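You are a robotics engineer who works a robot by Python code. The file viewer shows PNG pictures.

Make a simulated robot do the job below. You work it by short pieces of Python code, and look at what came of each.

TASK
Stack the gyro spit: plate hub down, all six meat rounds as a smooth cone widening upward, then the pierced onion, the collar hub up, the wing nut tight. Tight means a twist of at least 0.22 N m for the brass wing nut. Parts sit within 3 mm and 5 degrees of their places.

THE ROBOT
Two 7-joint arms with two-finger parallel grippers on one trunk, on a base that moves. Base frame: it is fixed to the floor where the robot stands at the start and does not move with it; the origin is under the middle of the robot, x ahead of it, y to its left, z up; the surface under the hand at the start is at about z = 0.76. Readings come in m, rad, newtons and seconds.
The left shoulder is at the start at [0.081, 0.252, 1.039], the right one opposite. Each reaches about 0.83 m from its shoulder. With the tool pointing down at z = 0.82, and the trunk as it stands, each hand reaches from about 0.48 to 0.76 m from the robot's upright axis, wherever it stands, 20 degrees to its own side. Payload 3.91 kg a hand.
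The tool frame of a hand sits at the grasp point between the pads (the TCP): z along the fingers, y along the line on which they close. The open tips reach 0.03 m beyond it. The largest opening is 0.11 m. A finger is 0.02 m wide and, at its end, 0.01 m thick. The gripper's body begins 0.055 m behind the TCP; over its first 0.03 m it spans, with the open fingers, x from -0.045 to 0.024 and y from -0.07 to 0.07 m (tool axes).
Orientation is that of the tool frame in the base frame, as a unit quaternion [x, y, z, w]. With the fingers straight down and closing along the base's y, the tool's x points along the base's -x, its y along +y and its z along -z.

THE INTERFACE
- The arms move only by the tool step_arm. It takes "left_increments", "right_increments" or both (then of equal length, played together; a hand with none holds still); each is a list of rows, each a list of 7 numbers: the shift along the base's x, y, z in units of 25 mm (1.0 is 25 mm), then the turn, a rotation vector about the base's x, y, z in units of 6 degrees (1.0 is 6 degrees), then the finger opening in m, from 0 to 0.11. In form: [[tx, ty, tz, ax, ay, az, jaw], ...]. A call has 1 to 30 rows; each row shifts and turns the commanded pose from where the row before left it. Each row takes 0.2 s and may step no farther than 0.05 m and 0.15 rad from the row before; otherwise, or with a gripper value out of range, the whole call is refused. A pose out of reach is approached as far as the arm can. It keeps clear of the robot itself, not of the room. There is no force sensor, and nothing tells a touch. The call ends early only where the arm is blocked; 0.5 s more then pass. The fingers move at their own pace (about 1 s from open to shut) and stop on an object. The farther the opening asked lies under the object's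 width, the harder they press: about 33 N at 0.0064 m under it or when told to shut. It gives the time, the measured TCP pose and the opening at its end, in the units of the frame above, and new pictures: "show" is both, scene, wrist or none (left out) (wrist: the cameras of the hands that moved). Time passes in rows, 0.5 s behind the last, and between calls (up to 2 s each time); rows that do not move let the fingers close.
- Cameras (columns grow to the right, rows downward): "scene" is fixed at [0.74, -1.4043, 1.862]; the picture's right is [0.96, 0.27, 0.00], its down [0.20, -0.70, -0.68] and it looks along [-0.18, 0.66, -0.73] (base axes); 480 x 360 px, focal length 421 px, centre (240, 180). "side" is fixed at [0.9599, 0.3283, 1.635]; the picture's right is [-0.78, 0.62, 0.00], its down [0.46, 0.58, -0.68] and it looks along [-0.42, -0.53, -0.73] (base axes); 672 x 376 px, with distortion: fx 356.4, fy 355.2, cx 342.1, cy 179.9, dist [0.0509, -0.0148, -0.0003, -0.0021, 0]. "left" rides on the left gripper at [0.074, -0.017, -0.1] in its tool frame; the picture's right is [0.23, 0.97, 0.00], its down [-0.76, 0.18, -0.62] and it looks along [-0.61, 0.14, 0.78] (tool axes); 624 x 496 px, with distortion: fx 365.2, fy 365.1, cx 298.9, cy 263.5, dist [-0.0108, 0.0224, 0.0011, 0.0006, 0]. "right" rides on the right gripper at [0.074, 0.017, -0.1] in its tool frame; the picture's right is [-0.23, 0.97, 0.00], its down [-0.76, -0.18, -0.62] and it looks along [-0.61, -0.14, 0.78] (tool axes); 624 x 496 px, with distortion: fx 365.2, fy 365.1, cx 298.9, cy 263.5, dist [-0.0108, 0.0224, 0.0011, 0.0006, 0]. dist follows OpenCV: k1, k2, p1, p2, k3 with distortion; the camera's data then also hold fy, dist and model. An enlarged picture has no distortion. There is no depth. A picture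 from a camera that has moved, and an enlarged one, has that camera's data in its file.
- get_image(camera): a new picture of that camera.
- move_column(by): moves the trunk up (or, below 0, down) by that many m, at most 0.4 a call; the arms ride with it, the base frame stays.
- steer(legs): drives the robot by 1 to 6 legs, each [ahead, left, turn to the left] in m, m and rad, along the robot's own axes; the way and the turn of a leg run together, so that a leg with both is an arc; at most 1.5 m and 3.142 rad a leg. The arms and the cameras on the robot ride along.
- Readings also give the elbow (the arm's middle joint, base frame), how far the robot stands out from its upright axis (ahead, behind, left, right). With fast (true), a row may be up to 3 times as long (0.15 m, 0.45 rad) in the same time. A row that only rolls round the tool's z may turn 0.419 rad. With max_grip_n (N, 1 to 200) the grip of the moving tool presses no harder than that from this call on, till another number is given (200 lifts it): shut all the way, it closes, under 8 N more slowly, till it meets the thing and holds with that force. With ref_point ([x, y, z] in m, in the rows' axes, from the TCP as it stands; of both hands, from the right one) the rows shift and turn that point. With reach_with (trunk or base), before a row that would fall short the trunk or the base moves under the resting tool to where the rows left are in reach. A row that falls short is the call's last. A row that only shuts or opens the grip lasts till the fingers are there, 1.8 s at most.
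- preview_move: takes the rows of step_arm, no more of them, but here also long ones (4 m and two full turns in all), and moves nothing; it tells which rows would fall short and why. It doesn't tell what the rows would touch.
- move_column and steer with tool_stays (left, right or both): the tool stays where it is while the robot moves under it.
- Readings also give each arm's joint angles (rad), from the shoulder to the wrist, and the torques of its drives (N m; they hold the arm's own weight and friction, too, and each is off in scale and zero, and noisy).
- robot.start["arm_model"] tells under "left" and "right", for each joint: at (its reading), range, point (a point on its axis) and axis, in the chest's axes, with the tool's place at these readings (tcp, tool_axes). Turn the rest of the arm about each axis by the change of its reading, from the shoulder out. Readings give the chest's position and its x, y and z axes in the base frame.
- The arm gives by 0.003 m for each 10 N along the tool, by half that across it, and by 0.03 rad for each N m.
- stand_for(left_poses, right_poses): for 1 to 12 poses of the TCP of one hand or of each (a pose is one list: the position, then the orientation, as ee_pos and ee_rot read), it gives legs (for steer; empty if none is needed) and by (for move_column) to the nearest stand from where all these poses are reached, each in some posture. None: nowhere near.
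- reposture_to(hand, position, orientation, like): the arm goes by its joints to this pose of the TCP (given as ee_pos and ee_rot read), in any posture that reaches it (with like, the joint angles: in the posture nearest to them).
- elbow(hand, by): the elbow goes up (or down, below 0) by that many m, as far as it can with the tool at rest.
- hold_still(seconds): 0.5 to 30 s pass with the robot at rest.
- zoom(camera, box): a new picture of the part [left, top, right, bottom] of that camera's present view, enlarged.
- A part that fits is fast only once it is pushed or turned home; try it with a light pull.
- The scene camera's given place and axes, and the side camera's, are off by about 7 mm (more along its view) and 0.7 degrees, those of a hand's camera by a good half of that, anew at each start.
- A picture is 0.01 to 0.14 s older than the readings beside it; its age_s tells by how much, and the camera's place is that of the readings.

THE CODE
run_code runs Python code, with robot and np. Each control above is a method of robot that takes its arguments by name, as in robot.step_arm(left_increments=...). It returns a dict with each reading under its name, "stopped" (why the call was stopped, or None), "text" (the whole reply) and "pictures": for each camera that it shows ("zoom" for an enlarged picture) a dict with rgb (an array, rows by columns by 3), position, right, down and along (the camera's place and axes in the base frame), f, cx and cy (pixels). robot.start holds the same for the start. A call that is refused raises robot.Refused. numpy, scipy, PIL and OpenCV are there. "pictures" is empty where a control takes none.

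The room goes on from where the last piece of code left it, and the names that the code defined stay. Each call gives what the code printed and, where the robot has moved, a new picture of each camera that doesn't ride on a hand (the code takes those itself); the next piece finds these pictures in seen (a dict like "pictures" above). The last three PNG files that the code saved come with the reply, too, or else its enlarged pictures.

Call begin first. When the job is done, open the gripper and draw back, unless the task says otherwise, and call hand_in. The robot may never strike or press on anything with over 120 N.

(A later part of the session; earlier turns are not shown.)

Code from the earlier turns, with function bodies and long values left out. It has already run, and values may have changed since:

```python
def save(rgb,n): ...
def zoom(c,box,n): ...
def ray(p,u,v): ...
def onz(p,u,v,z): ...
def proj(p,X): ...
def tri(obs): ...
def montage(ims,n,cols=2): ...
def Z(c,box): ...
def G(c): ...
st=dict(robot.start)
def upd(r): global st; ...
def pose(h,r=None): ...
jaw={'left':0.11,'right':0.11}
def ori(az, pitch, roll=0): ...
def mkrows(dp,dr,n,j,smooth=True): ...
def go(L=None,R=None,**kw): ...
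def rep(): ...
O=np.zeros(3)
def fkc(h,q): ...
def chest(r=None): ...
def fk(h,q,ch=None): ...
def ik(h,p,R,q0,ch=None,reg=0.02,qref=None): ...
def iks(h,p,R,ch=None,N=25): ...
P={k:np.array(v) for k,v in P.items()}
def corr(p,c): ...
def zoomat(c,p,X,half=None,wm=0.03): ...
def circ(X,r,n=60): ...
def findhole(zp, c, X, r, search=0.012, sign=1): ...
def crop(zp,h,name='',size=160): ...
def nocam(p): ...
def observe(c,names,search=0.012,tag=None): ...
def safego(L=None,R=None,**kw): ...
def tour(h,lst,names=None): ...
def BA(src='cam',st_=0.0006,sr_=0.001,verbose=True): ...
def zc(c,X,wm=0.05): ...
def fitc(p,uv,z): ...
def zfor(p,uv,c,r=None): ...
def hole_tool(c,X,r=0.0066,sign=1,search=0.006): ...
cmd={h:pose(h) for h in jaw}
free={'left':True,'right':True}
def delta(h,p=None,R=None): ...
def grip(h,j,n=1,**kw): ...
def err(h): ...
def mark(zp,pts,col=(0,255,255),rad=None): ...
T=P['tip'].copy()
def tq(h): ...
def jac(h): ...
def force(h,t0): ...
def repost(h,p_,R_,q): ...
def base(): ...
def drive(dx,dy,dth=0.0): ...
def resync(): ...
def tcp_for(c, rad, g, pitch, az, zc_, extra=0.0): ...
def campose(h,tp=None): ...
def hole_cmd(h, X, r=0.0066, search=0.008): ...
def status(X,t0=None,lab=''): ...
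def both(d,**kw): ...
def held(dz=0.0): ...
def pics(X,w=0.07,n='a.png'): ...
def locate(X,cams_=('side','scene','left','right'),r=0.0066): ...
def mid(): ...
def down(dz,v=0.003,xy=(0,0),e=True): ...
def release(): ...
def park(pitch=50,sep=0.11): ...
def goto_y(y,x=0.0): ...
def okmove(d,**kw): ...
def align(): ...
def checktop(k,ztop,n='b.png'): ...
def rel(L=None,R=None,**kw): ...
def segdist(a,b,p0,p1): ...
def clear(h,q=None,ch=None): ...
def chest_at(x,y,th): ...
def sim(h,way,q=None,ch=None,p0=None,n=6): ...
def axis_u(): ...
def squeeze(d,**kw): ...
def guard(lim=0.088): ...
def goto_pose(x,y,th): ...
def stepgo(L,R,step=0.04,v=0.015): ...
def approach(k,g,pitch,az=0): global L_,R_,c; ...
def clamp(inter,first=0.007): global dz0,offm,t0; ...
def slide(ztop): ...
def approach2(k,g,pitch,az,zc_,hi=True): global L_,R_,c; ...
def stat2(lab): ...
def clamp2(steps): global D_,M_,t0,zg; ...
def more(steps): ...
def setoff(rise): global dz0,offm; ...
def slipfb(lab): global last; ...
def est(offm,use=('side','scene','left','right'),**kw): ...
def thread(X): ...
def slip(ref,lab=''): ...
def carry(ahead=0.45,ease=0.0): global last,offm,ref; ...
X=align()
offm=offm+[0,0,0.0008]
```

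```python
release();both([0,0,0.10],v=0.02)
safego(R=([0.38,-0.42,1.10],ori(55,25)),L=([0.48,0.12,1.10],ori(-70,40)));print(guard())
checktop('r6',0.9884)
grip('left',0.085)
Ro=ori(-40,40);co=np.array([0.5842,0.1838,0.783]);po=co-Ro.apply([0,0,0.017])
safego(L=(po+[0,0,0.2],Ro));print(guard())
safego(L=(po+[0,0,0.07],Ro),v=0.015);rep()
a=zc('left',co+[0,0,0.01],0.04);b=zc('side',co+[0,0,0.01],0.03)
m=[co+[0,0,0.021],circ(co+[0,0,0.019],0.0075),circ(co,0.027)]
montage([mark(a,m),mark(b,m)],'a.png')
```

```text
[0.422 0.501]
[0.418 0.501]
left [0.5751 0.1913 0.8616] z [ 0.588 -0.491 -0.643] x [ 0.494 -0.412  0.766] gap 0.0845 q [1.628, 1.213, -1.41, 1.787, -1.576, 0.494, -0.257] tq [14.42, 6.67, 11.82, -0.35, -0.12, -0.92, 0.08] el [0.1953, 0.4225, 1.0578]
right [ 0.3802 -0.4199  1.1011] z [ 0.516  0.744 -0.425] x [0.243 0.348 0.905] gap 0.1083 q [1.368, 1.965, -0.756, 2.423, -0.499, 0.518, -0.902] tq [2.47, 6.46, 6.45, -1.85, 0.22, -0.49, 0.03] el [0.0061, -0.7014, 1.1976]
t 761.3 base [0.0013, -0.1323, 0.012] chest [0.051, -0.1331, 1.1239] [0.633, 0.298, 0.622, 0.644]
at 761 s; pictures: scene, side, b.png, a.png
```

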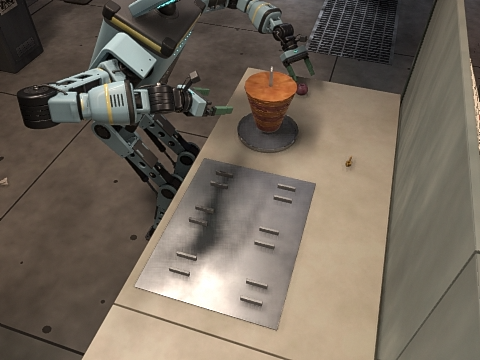

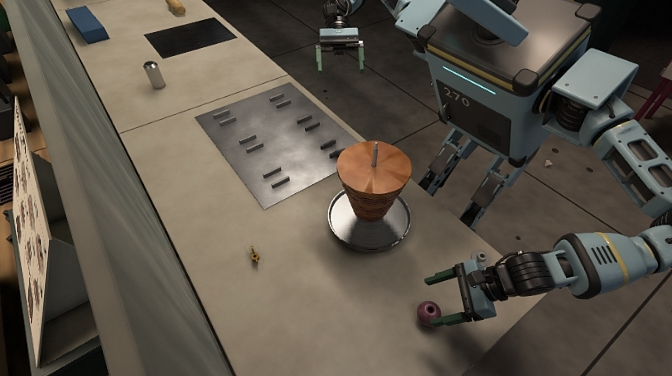

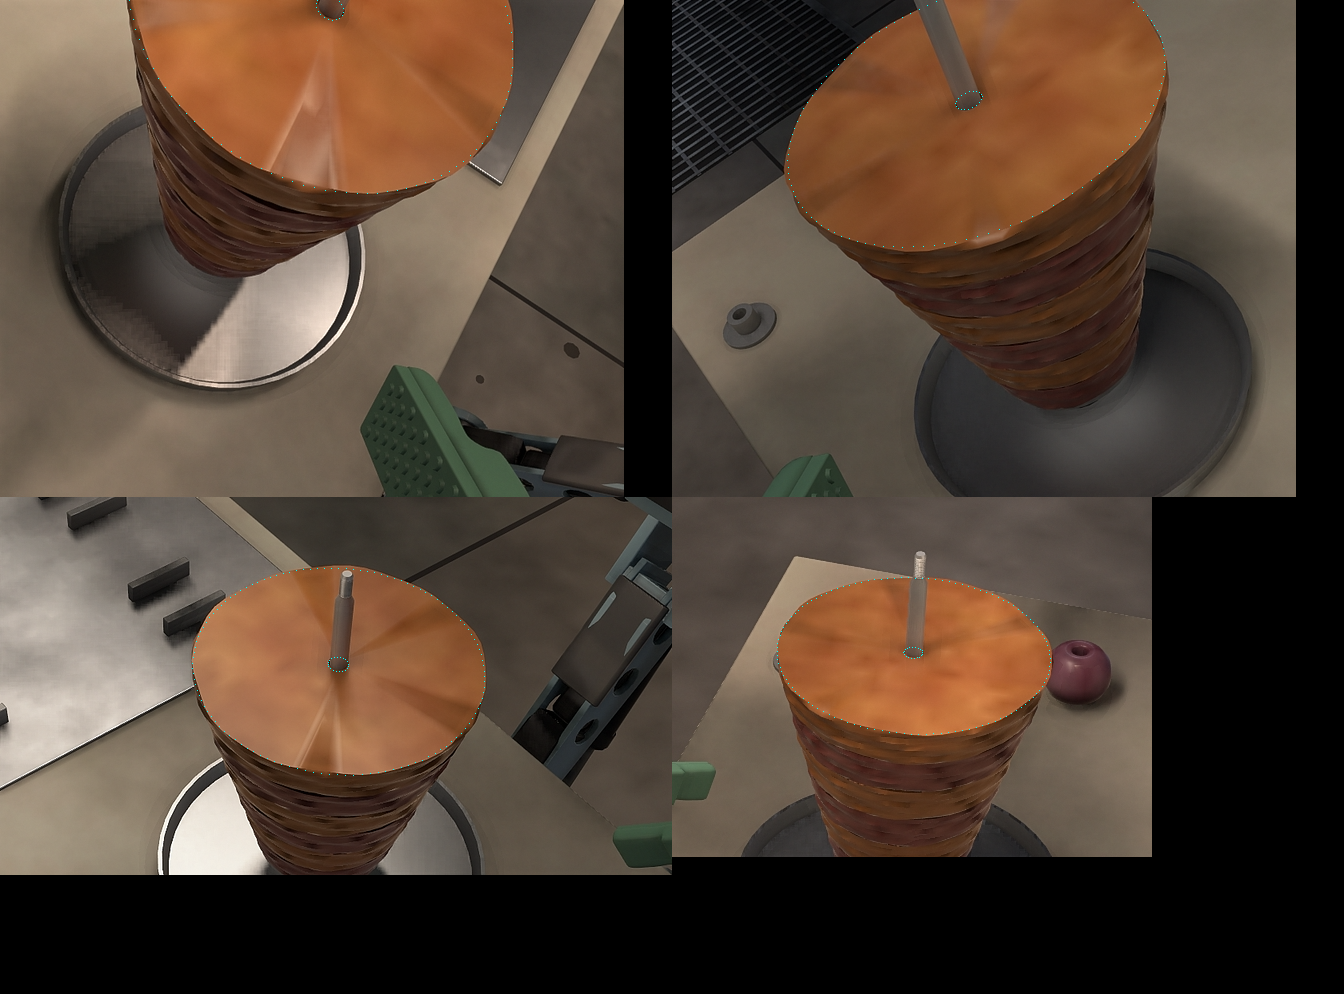

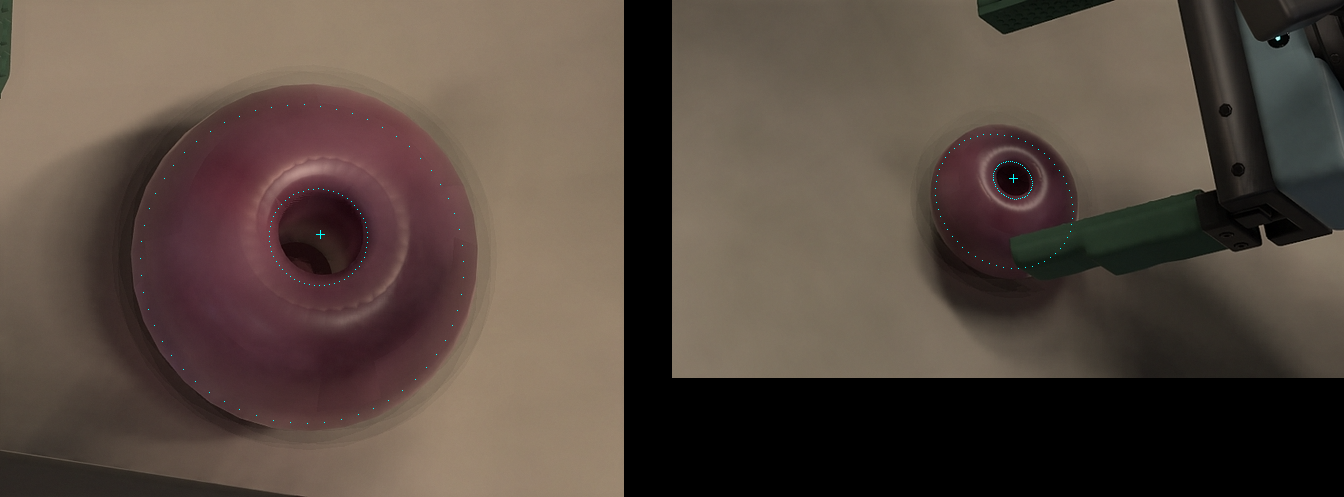

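```python
go(L=(po+[0,0,0.02],Ro),v=0.01);go(L=(po,Ro),v=0.005);print(err('left'))
def tview(X,wm=0.035,h='left'):
    p=G(h);zp=zoomat(h,p,X,wm=wm);q=dict(zp);q.update(campose(h));return corr(q,h)
a=tview(co+[0,0,0.01],0.04)
grip('left',0.0,max_grip_n=14);print(st['left_finger_gap'],err('left'))
b=tview(co+[0,0,0.01],0.04)
off=cmd['left'][1].inv().apply(co+[0,0,0.019]-cmd['left'][0])
rel(L=([0,0,0.04],O),v=0.008);print(st['left_finger_gap'],err('left'))
H=cmd['left'][0]+cmd['left'][1].apply(off)
c_=tview(H-[0,0,0.009],0.04);d_=zc('scene',H-[0,0,0.02],0.04)
m2=[H,circ(H,0.0068),circ(H-[0,0,0.019],0.029)]
m=[co+[0,0,0.019],circ(co+[0,0,0.019],0.0068),circ(co,0.029)]
montage([mark(a,m),mark(b,m),mark(c_,m2),mark(d_,m2)],'a.png')
```

```text
(array([-0.3, -0.2, -1.1]), array([0.02, 0.02, 0.1 ]))
0.0568 (array([-0.2, -0. ,  0.5]), array([-0.04,  0.12, -0.16]))
0.0568 (array([ 0.6, -0.1, -1.3]), array([-0.01,  0.05, -0.23]))
at 769 s; pictures: scene, side, a.png
```

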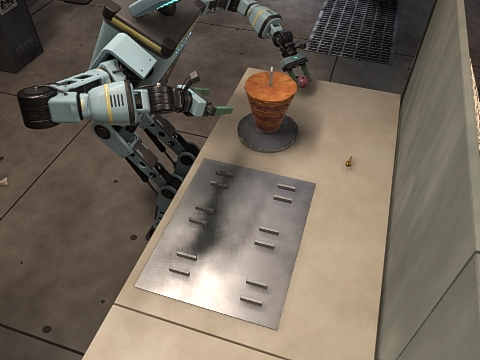

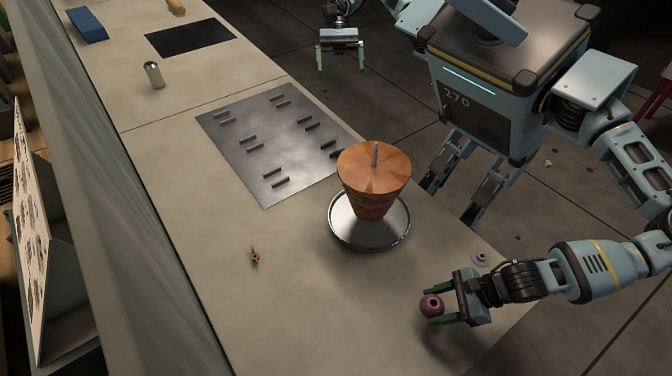

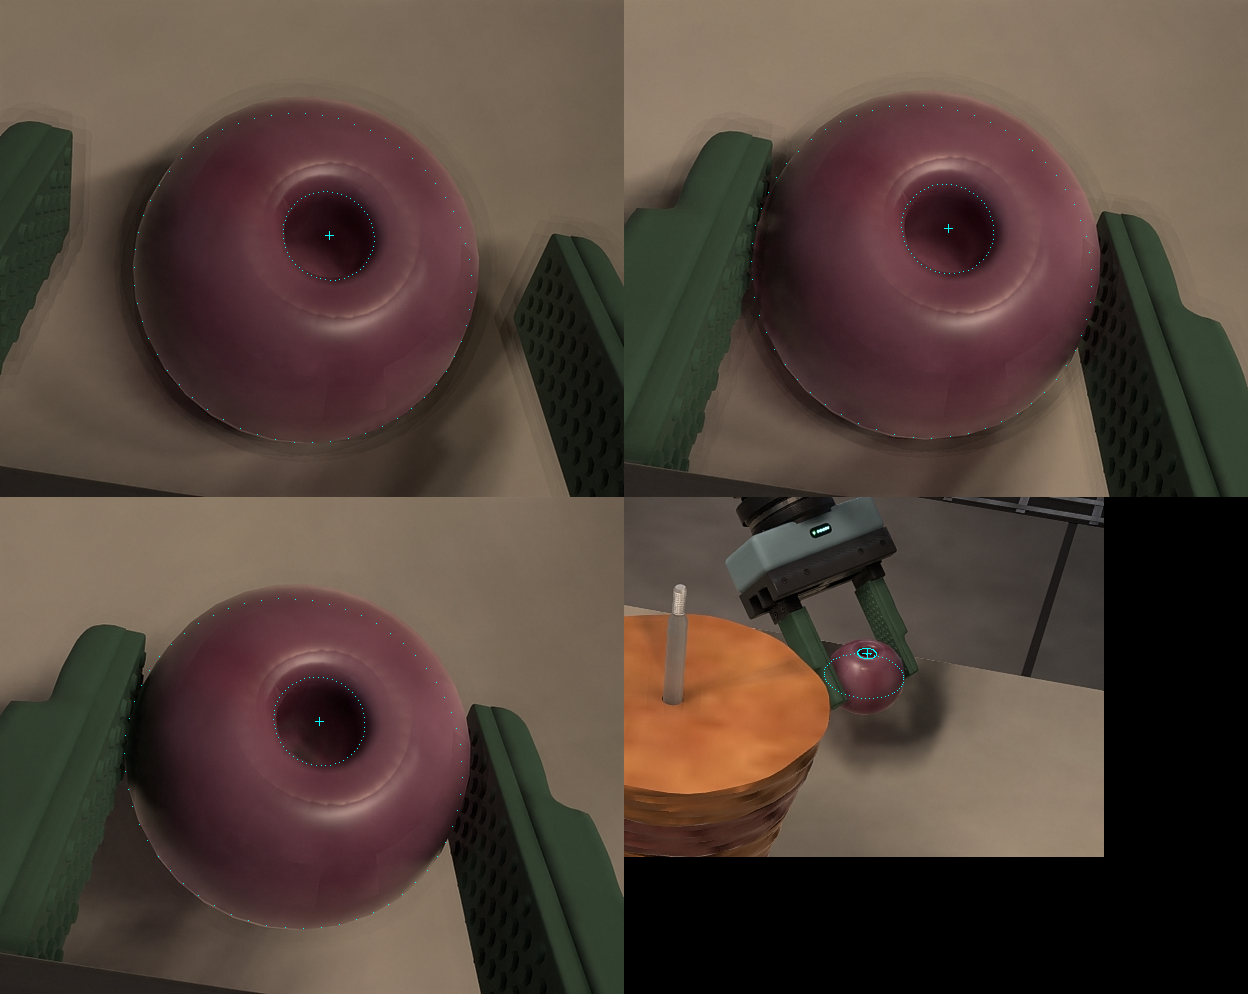

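```python
safego(L=([0.56,0.16,1.14],ori(-55,40)));print(guard())
Rs=ori(-80,40)
safego(L=(T+[0,0,0.041+0.015]-Rs.apply(off),Rs),v=0.015);print(err('left'),guard())
def Hh(): return pose('left')[0]+pose('left')[1].apply(off)
H=Hh();print((H-T)*1000)
ax=np.array([T+[0,0,z_] for z_ in np.linspace(-0.03,0.07,60)])
m2=[H,circ(H,0.0068),circ(H-[0,0,0.019],0.029),ax]
ims=[zc(k,T+[0,0,0.025],0.04) for k in('side','scene','right')]+[zc('left',H,0.04)]
montage([mark(i,m2) for i in ims if i],'a.png')
```

```text
[0.452 0.501]
(array([ 0.3, -0. , -0.6]), array([-0.12,  0.06, -0.01])) [0.232 0.501]
[ 0.395   0.0162 55.3427]
at 777 s; pictures: scene, side, a.png
```

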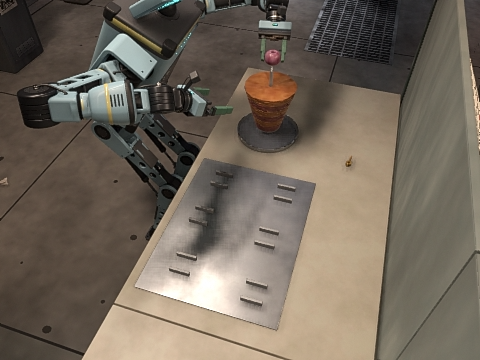

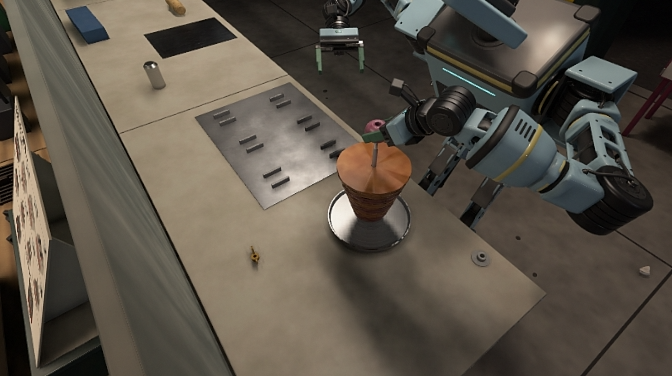

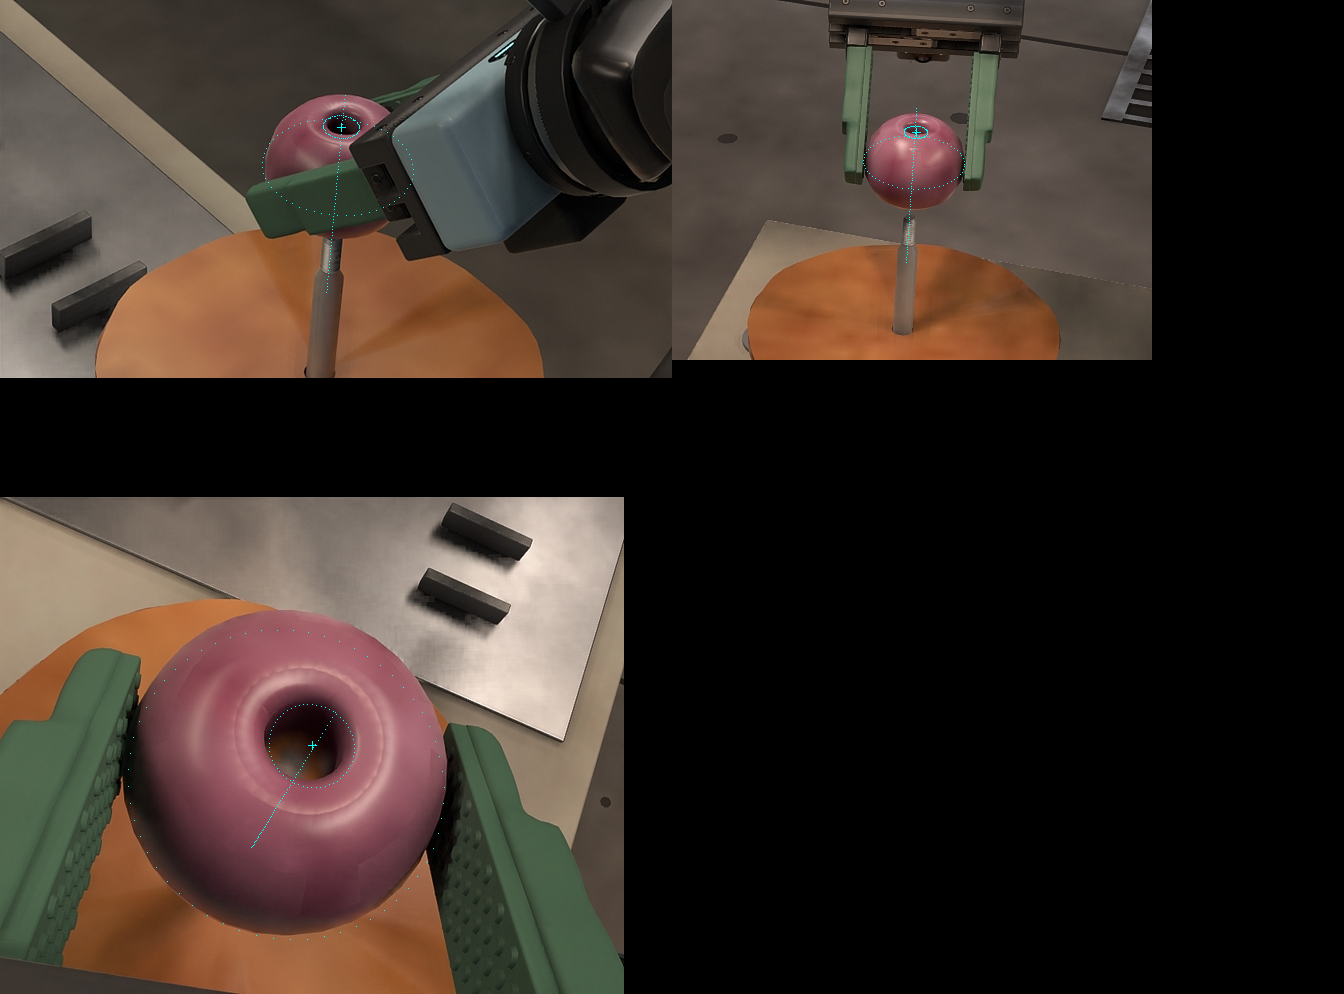

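```python
free['left']=False;t1=tq('left')
rel(L=([-0.0002,0.0002,-0.011],O),v=0.003)
for dz in (0.006,0.008,0.008,0.008,0.012,0.015,0.014):
    t0_=tq('left');rel(L=([0,0,-dz],O),v=0.003);print(((Hh()-T)*1000).round(1),'bottom',round(Hh()[2]-0.041,4),err('left')[0],force('left',t0_))
    if err('left')[0][2]>2.5: raise RuntimeError('held back')
t1=tq('left')
for dz in (0.004,0.003,0.002,0.0015,0.0015,0.0015):
    rel(L=([0,0,-dz],O),v=0.002);F=force('left',t1);print('bottom',round(Hh()[2]-0.041,4),err('left')[0],F)
    if F[2]>3.5 or err('left')[0][2]>1.8: break
H=Hh();m2=[H,circ(H,0.0068),circ(H-[0,0,0.019],0.029)]
ims=[zc(k,H,0.04) for k in('side','scene','right','left')]
montage([mark(i,m2) for i in ims if i],'a.png')
```

```text
[-0.1 -0.2 37.7] bottom 1.0624 [ 0.  -0.4 -1.2] [-0.4 -0.3 -0.3]
[ 0.4  0.4 30.3] bottom 1.055 [ 0.5  0.2 -0.6] [-0.3  1.2  0.7]
[ 0.4  1.1 22.9] bottom 1.0476 [0.5 0.9 0. ] [-0.1  0.7  1. ]
[ 0.7  1.1 14. ] bottom 1.0386 [ 0.8  0.9 -0.9] [ 0.5 -2.9 -1.5]
[0.3 0.2 2.4] bottom 1.027 [ 0.4 -0.  -0.5] [-0.5  2.2  0.9]
[  1.3  -0.2 -12.6] bottom 1.012 [ 1.4 -0.4 -0.5] [ 0.1 -1.9  0.1]
[  0.3   0.5 -27. ] bottom 0.9976 [ 0.4  0.3 -0.9] [ 0.4 -1.8 -0.6]
bottom 0.9934 [ 1.3  0.2 -1.1] [-0.1  3.   0.1]
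bottom 0.9898 [ 1.   0.5 -1.7] [ 0.3  2.8 -0.5]
bottom 0.9891 [ 2.   0.8 -0.5] [0.6 2.3 0.5]
bottom 0.989 [1.9 1.1 0.9] [0.8 1.8 6.1]
at 791 s; pictures: scene, side, a.png
```

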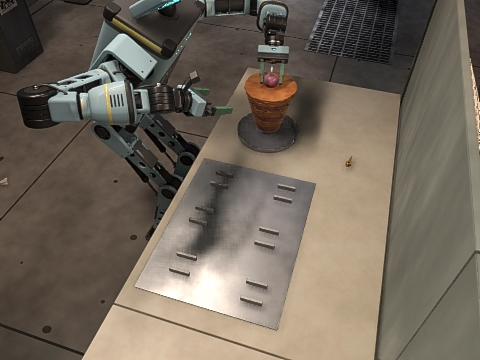

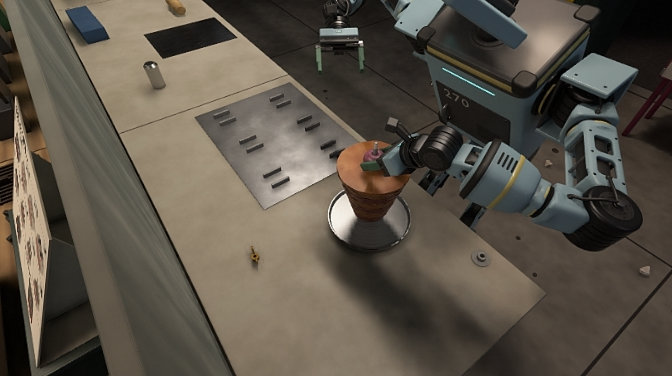

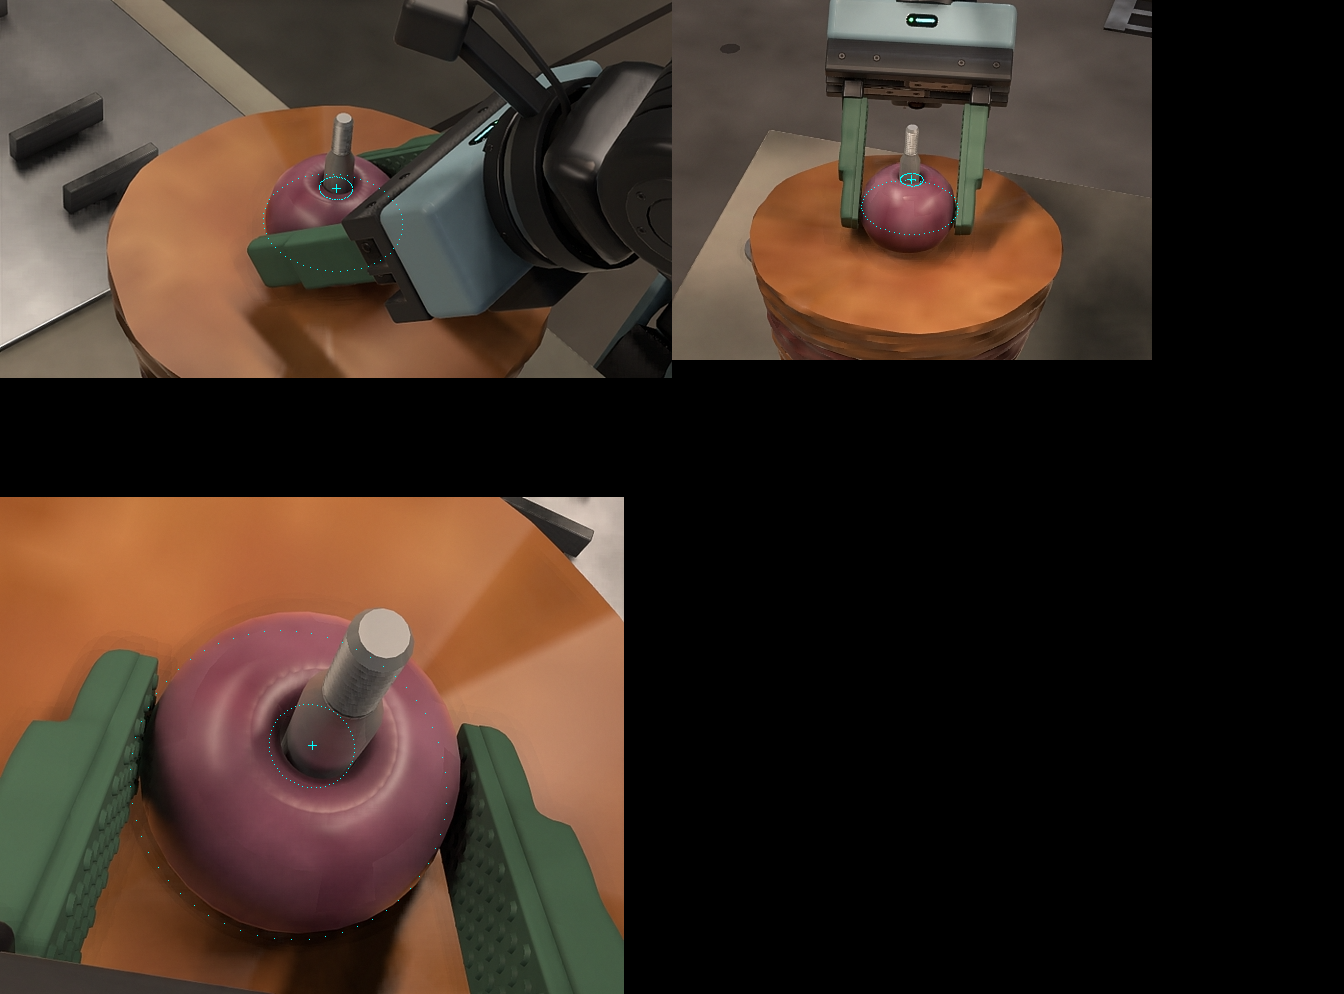

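```python
grip('left',0.085);free['left']=True
rel(L=([0,0,0.012],O),v=0.004);rel(L=([-0.012,0.07,0.05],O),v=0.012)
safego(L=([0.42,0.17,1.08],ori(-75,55)));grip('left',0.05)
Rc=ori(-75,70);cc=P['collar'].copy()
# lowest tip corner 1.5 mm over the disc, hub axis through the middle of the pad's end
def tcp_tip(X,R_,zlow):
    e=R_.apply([0,0,0.027]);low=R_.apply([-0.01,0,0.03])[2]
    return np.array([X[0]-e[0],X[1]-e[1],zlow-low])
pc=tcp_tip(cc,Rc,0.7668);print(pc)
print(sim('left',[(pc+[0,0,0.1],Rc),(pc,Rc)]))
safego(L=(pc+[0,0,0.10],Rc));safego(L=(pc+[0,0,0.035],Rc),v=0.012);rep()
zp,hh=hole_tool('left',cc);print((onz(corr(zp,'left'),*hh['uv'],cc[2])-cc)*1000,hh['inl'])
montage([G('left')['rgb'],zc('side',cc,0.06)['rgb']],'a.png')
```

```text
[0.3474 0.1729 0.7984]
(np.float64(0.3130293735258697), np.float64(0.00011034002803459429), np.float64(0.12153836470151447), array([ 1.5786,  1.4368, -1.548 ,  2.292 , -1.7726,  0.9546, -0.4837]))
left [0.3471 0.1743 0.8344] z [ 0.088 -0.328 -0.94 ] x [ 0.245 -0.908  0.34 ] gap 0.05 q [1.555, 1.475, -1.41, 2.34, -1.695, 1.038, -0.485] tq [7.18, 6.97, 9.08, -0.28, -0.03, -0.36, 0.1] el [0.1186, 0.447, 1.0834]
right [ 0.38   -0.4198  1.1013] z [ 0.522  0.741 -0.422] x [0.244 0.344 0.906] gap 0.1083 q [1.351, 1.979, -0.742, 2.429, -0.482, 0.504, -0.913] tq [2.45, 6.73, 6.44, -1.94, 0.21, -0.47, 0.02] el [0.0038, -0.6954, 1.2045]
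t 804.4 base [0.0013, -0.1323, 0.012] chest [0.0511, -0.1328, 1.1223] [0.446, 0.299, 0.649, 0.642]
[-0.7396 -1.611   0.    ] 0.8333333333333334
at 804 s; pictures: scene, side, a.png
```

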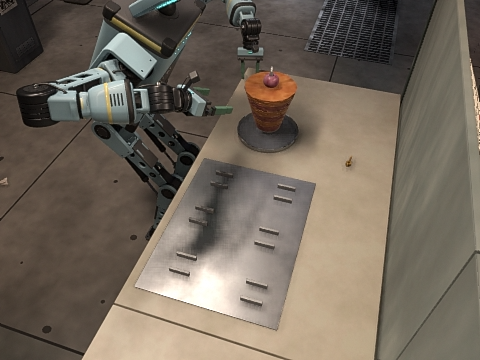

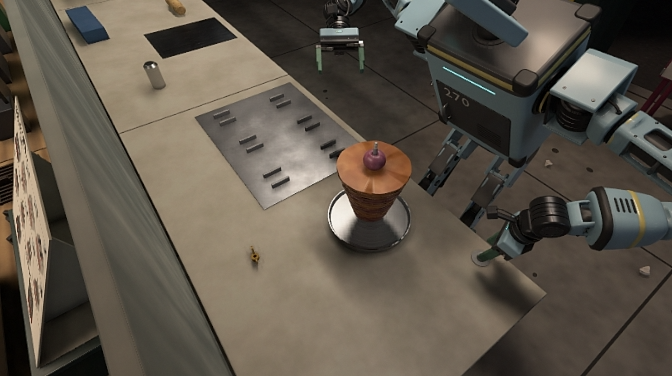

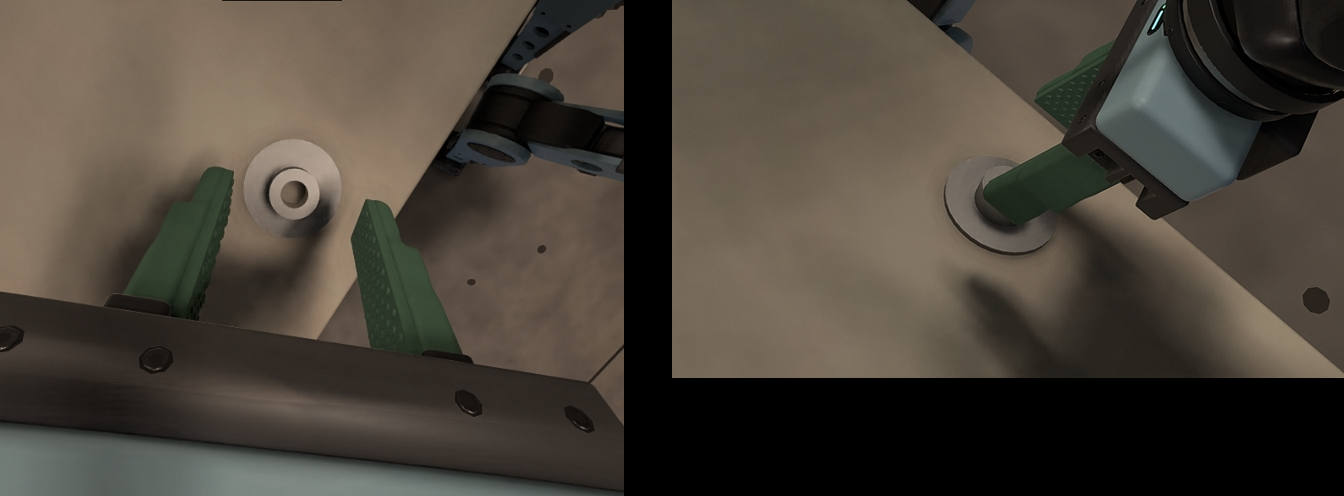

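```python
Rs=ori(-80,70)
print(sim('left',[([0.40,0.17,1.0],Rc),([0.45,0.1,1.13],Rc),([0.50,-0.118,1.125],Rs),([0.50,-0.118,1.07],Rs)]))
go(L=(pc+[0,0,0.008],Rc),v=0.006);t1=tq('left');go(L=(pc,Rc),v=0.003);print(err('left'),force('left',t1))
grip('left',0.0,max_grip_n=20);print(st['left_finger_gap'],err('left'))
Xh,hh,q=hole_cmd('left',cc);off=cmd['left'][1].inv().apply(Xh-cmd['left'][0]);print(Xh,off,hh['inl'],hh['r'])
a=tview(cc-[0,0,0.008],0.035)
rel(L=([0,0,0.04],O),v=0.008);H=cmd['left'][0]+cmd['left'][1].apply(off);print(st['left_finger_gap'])
b=tview(H-[0,0,0.008],0.035)
mk=lambda H:[H,circ(H,0.0066),circ(H,0.0118),circ(H-[0,0,0.0123],0.0252)]
montage([mark(a,mk(Xh)),mark(b,mk(H))],'a.png')
```

```text
(np.float64(0.010338198290719754), np.float64(9.049382659252613e-05), np.float64(0.17197871924273134), array([ 2.1583,  0.3764, -1.2732,  1.6596, -1.4251,  1.5424, -0.0885]))
(array([ 0.3,  0.6, -0.4]), array([0.09, 0.03, 0.08])) [ 0.8 -0.7 -1.5]
0.0217 (array([ 0.3,  0.4, -0.3]), array([0.07, 0.02, 0.06]))
[0.3506 0.1625 0.7775] [ 0.0033 -0.0002  0.0233] 0.8166666666666667 0.00650438588804782
0.0217
at 811 s; pictures: scene, side, a.png
```

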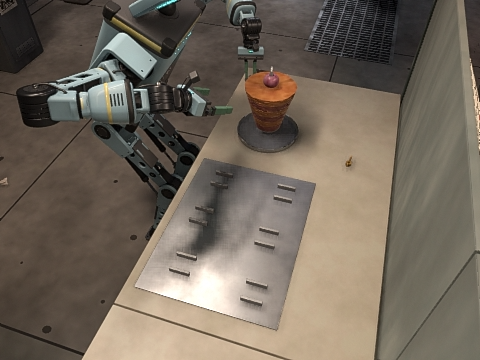

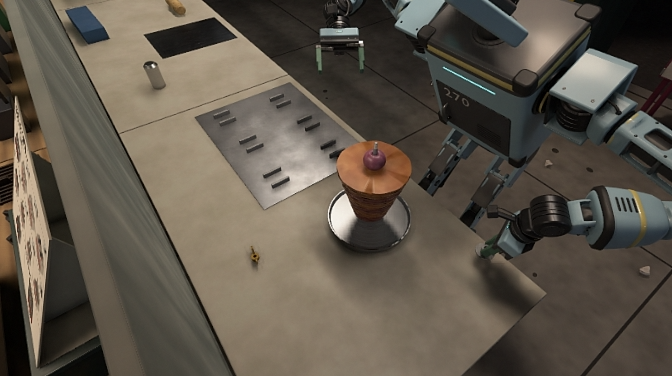

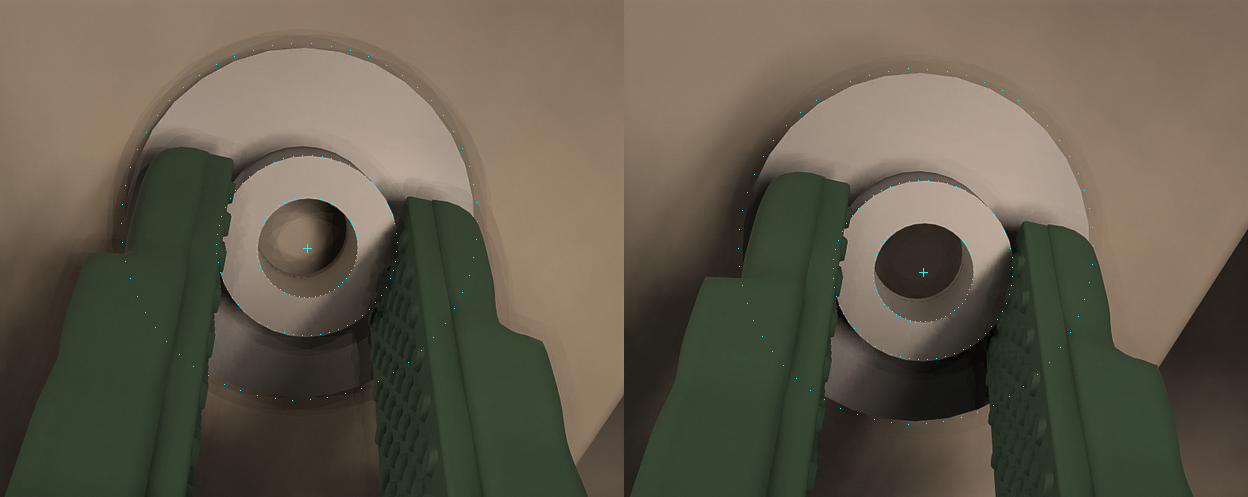

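```python
safego(L=([0.40,0.17,1.0],Rc));safego(L=([0.45,0.1,1.135],Rc));print(guard())
safego(L=(T+[0,0,0.05]-Rs.apply(off),Rs),v=0.015)
go(L=(T+[0,0,0.0165+0.012]-Rs.apply(off),Rs),v=0.005);rep()
H=Hh();print((H-T)*1000)
o=locate(H,('side','scene','left'))
ims=[zc(k,T+[0,0,0.015],0.03) for k in('side','scene','right','left')]
montage([mark(i,mk(H)+[ax]) for i in ims if i],'a.png')
```

```text
[0.387 0.5  ]
left [ 0.5004 -0.1156  1.1143] z [ 0.059 -0.343 -0.938] x [ 0.163 -0.923  0.348] gap 0.0217 q [2.203, 0.356, -1.218, 1.606, -1.382, 1.609, -0.096] tq [20.37, 2.16, 10.99, -1.78, -0.12, -0.48, 0.01] el [0.3814, 0.2111, 1.1707]
right [ 0.3802 -0.4199  1.1011] z [ 0.522  0.741 -0.422] x [0.244 0.344 0.906] gap 0.1083 q [1.349, 1.97, -0.761, 2.429, -0.494, 0.497, -0.915] tq [2.39, 6.82, 6.51, -1.82, 0.18, -0.47, 0.03] el [0.0081, -0.6967, 1.2043]
t 820.5 base [0.0013, -0.1323, 0.012] chest [0.051, -0.1325, 1.1283] [0.555, 0.297, 0.414, 0.643]
[ 1.1265  0.6197 27.9871]
   side 0.28 14.3 [ 0.5056 -0.1321  1.0936]
   scene 0.7 12.45 [ 0.5022 -0.1252  1.0936]
   left 0.7 12.99 [ 0.5018 -0.1263  1.0936]
at 821 s; pictures: scene, side, a.png
```

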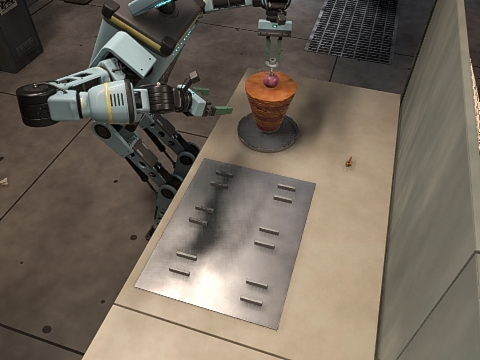

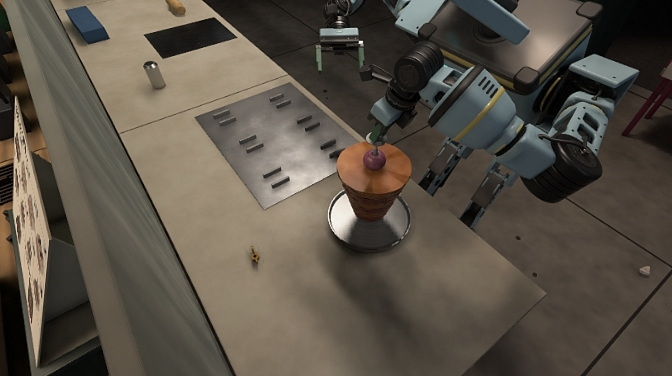

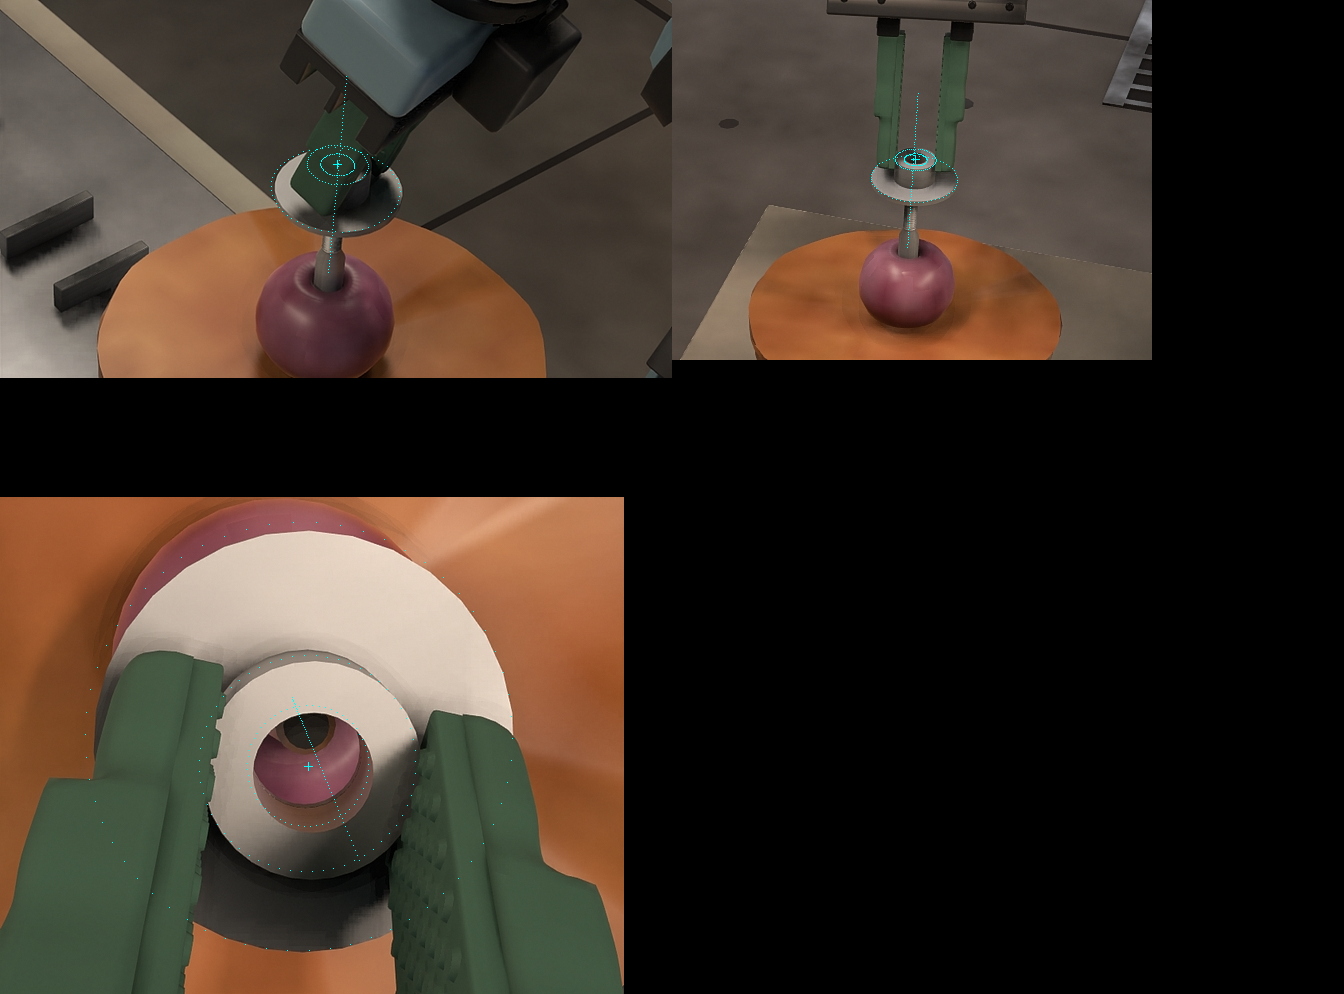

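```python
free['left']=False
rel(L=([-0.0006,-0.0008,-0.008],O),v=0.003)
for dz in (0.006,0.007,0.007):
    t0_=tq('left');rel(L=([0,0,-dz],O),v=0.003);print(((Hh()-T)*1000).round(1),err('left')[0],force('left',t0_))
    if err('left')[0][2]>2.5: raise RuntimeError('held back')
a=zc('left',Hh(),0.02)
t1=tq('left')
for dz in (0.005,0.004,0.003,0.002,0.0015,0.0015,0.0015,0.0015):
    rel(L=([0,0,-dz],O),v=0.002);F=force('left',t1);print('top',Hh().round(4),err('left')[0],F)
    if F[2]>3.5 or err('left')[0][2]>2: break
H=Hh()
ims=[zc(k,H,0.03) for k in('side','scene','left')]
montage([a['rgb']]+[mark(i,mk(H)) for i in ims if i],'a.png')
```

```text
[ 0.1 -0.5 13.9] [ 0.5  0.3 -0.6] [ 0.2 -0.2 -1.1]
[-0.2 -0.6  7.3] [ 0.2  0.2 -0.2] [-0.3  0.4  0.5]
[-0.5 -0.4  1.2] [-0.1  0.4  0.7] [-0.1  0.2  0.5]
top [ 0.5018 -0.1274  1.0599] [ 0.8  0.6 -1.2] [ 0.3 -0.4 -0.8]
top [ 0.5014 -0.1279  1.0561] [ 0.4  0.1 -1. ] [0.1 0.6 0.1]
top [ 0.5021 -0.1267  1.0535] [ 1.1  1.3 -0.6] [0.3 0.5 0. ]
top [ 0.5013 -0.1264  1.0507] [ 0.3  1.6 -1.4] [ 0.1 -1.1  0.3]
top [ 0.5013 -0.1276  1.0508] [0.3 0.4 0.2] [ 0.2 -0.3 -0.1]
top [ 0.5015 -0.1272  1.0496] [0.5 0.8 0.5] [ 0.4 -0.8  1.7]
top [ 0.5016 -0.1273  1.0495] [0.5 0.8 1.9] [ 0.4 -0.   5.9]
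at 831 s; pictures: scene, side, a.png
```

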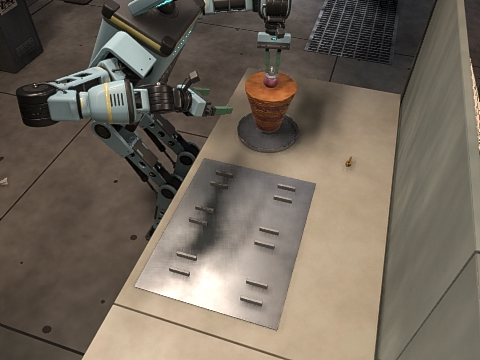

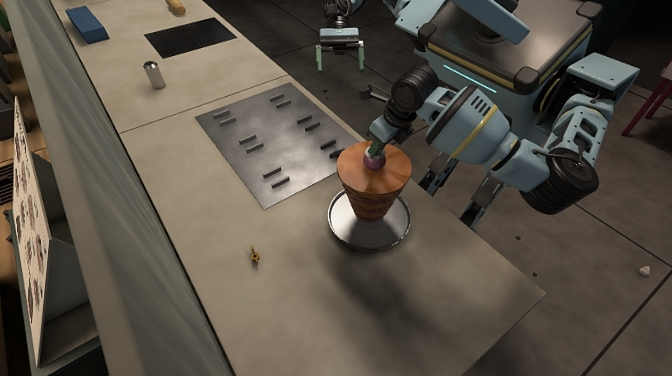

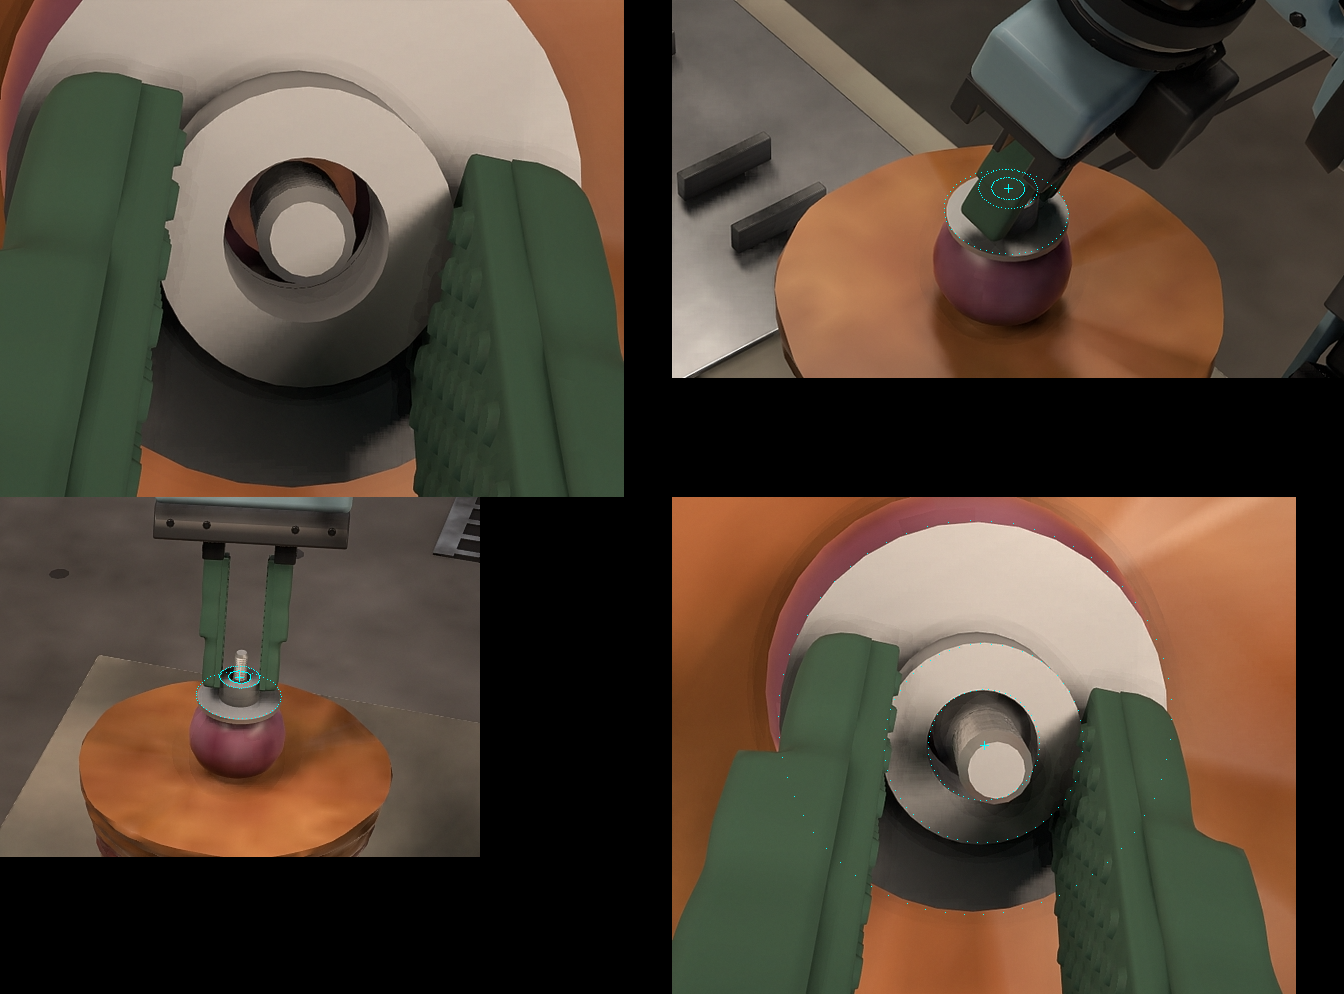

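```python
grip('left',0.05);free['left']=True
rel(L=([0,0,0.05],O),v=0.008)
Hc=np.array([T[0],T[1],1.0495])
safego(L=([0.42,0.10,1.15],ori(-70,45)))
ims=[mark(zc(k,Hc-[0,0,0.01],0.03),mk(Hc)) for k in('side','scene')]
r=safego(R=([0.27,-0.72,0.98],ori(20,20)));rep()
ims.append(G('right')['rgb']);montage(ims,'a.png')
Rn=ori(78.4,90);pn=np.array([0.834,-0.2195,0.794])
print(robot.stand_for(right_poses=[[*pn,*Rn.as_quat()]])['text'])
```

```text
left [0.4203 0.0993 1.15  ] z [ 0.242 -0.664 -0.708] x [ 0.243 -0.665  0.706] gap 0.0498 q [1.936, 1.194, -0.819, 2.112, -1.086, 1.358, -0.213] tq [12.05, 2.73, 9.17, -2.41, 0.05, -0.75, 0.06] el [0.2074, 0.4192, 1.1132]
right [ 0.2684 -0.7203  0.98  ] z [ 0.884  0.318 -0.342] x [0.322 0.117 0.94 ] gap 0.1083 q [1.979, 2.416, -1.777, 1.972, -0.26, 0.744, -1.604] tq [-5.1, 1.21, 7.96, 0.6, 0.53, -0.01, 0.04] el [-0.1558, -0.6305, 1.1313]
t 840.0 base [0.0013, -0.1323, 0.012] chest [0.0517, -0.1326, 1.1237] [0.468, 0.299, 0.63, 0.699]
legs: [[0.225, 0.0, 0.0], [0.0, 0.0, 0.262]]
by: 0.0
at 840 s; pictures: scene, side, a.png
```

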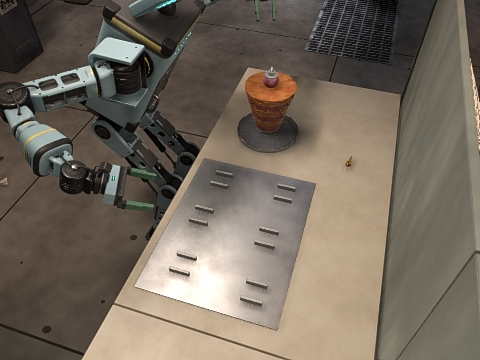

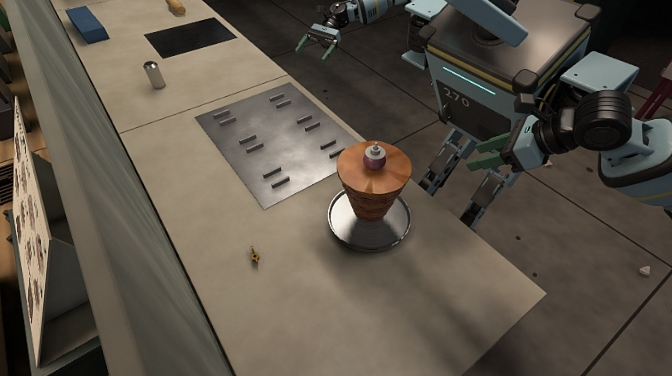

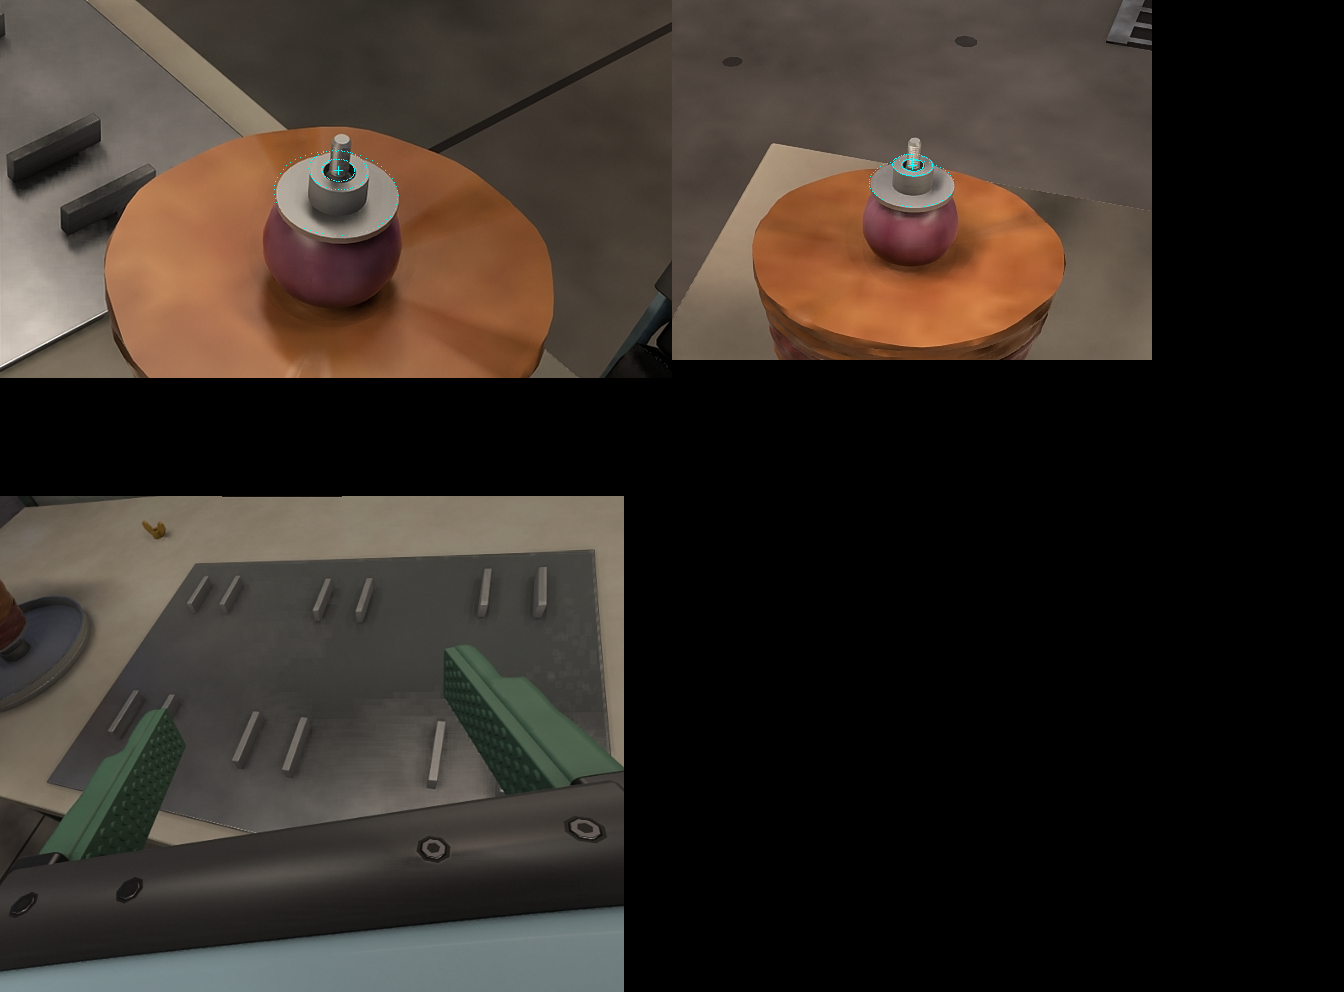

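```python
r=safego(R=([0.16,-0.76,0.84],ori(40,22)));rep()
p=G('right');save(p['rgb'],'a.png');pu=corr(p,'right')
```

```text
left [0.4202 0.0993 1.1501] z [ 0.242 -0.664 -0.708] x [ 0.243 -0.665  0.706] gap 0.0498 q [1.936, 1.194, -0.819, 2.112, -1.086, 1.358, -0.213] tq [12.46, 2.68, 9.23, -2.4, 0.09, -0.74, 0.08] el [0.2074, 0.4192, 1.1132]
right [ 0.1596 -0.7593  0.8397] z [ 0.713  0.593 -0.374] x [0.287 0.24  0.927] gap 0.1083 q [2.222, 2.3, -2.201, 1.388, -0.339, 1.375, -2.065] tq [-6.82, -3.37, 7.18, 0.49, 0.59, 0.36, 0.08] el [-0.1234, -0.6509, 1.0674]
t 842.5 base [0.0013, -0.1323, 0.012] chest [0.0516, -0.1325, 1.1237] [0.468, 0.299, 0.63, 0.797]
at 842 s; pictures: scene, side, a.png
```

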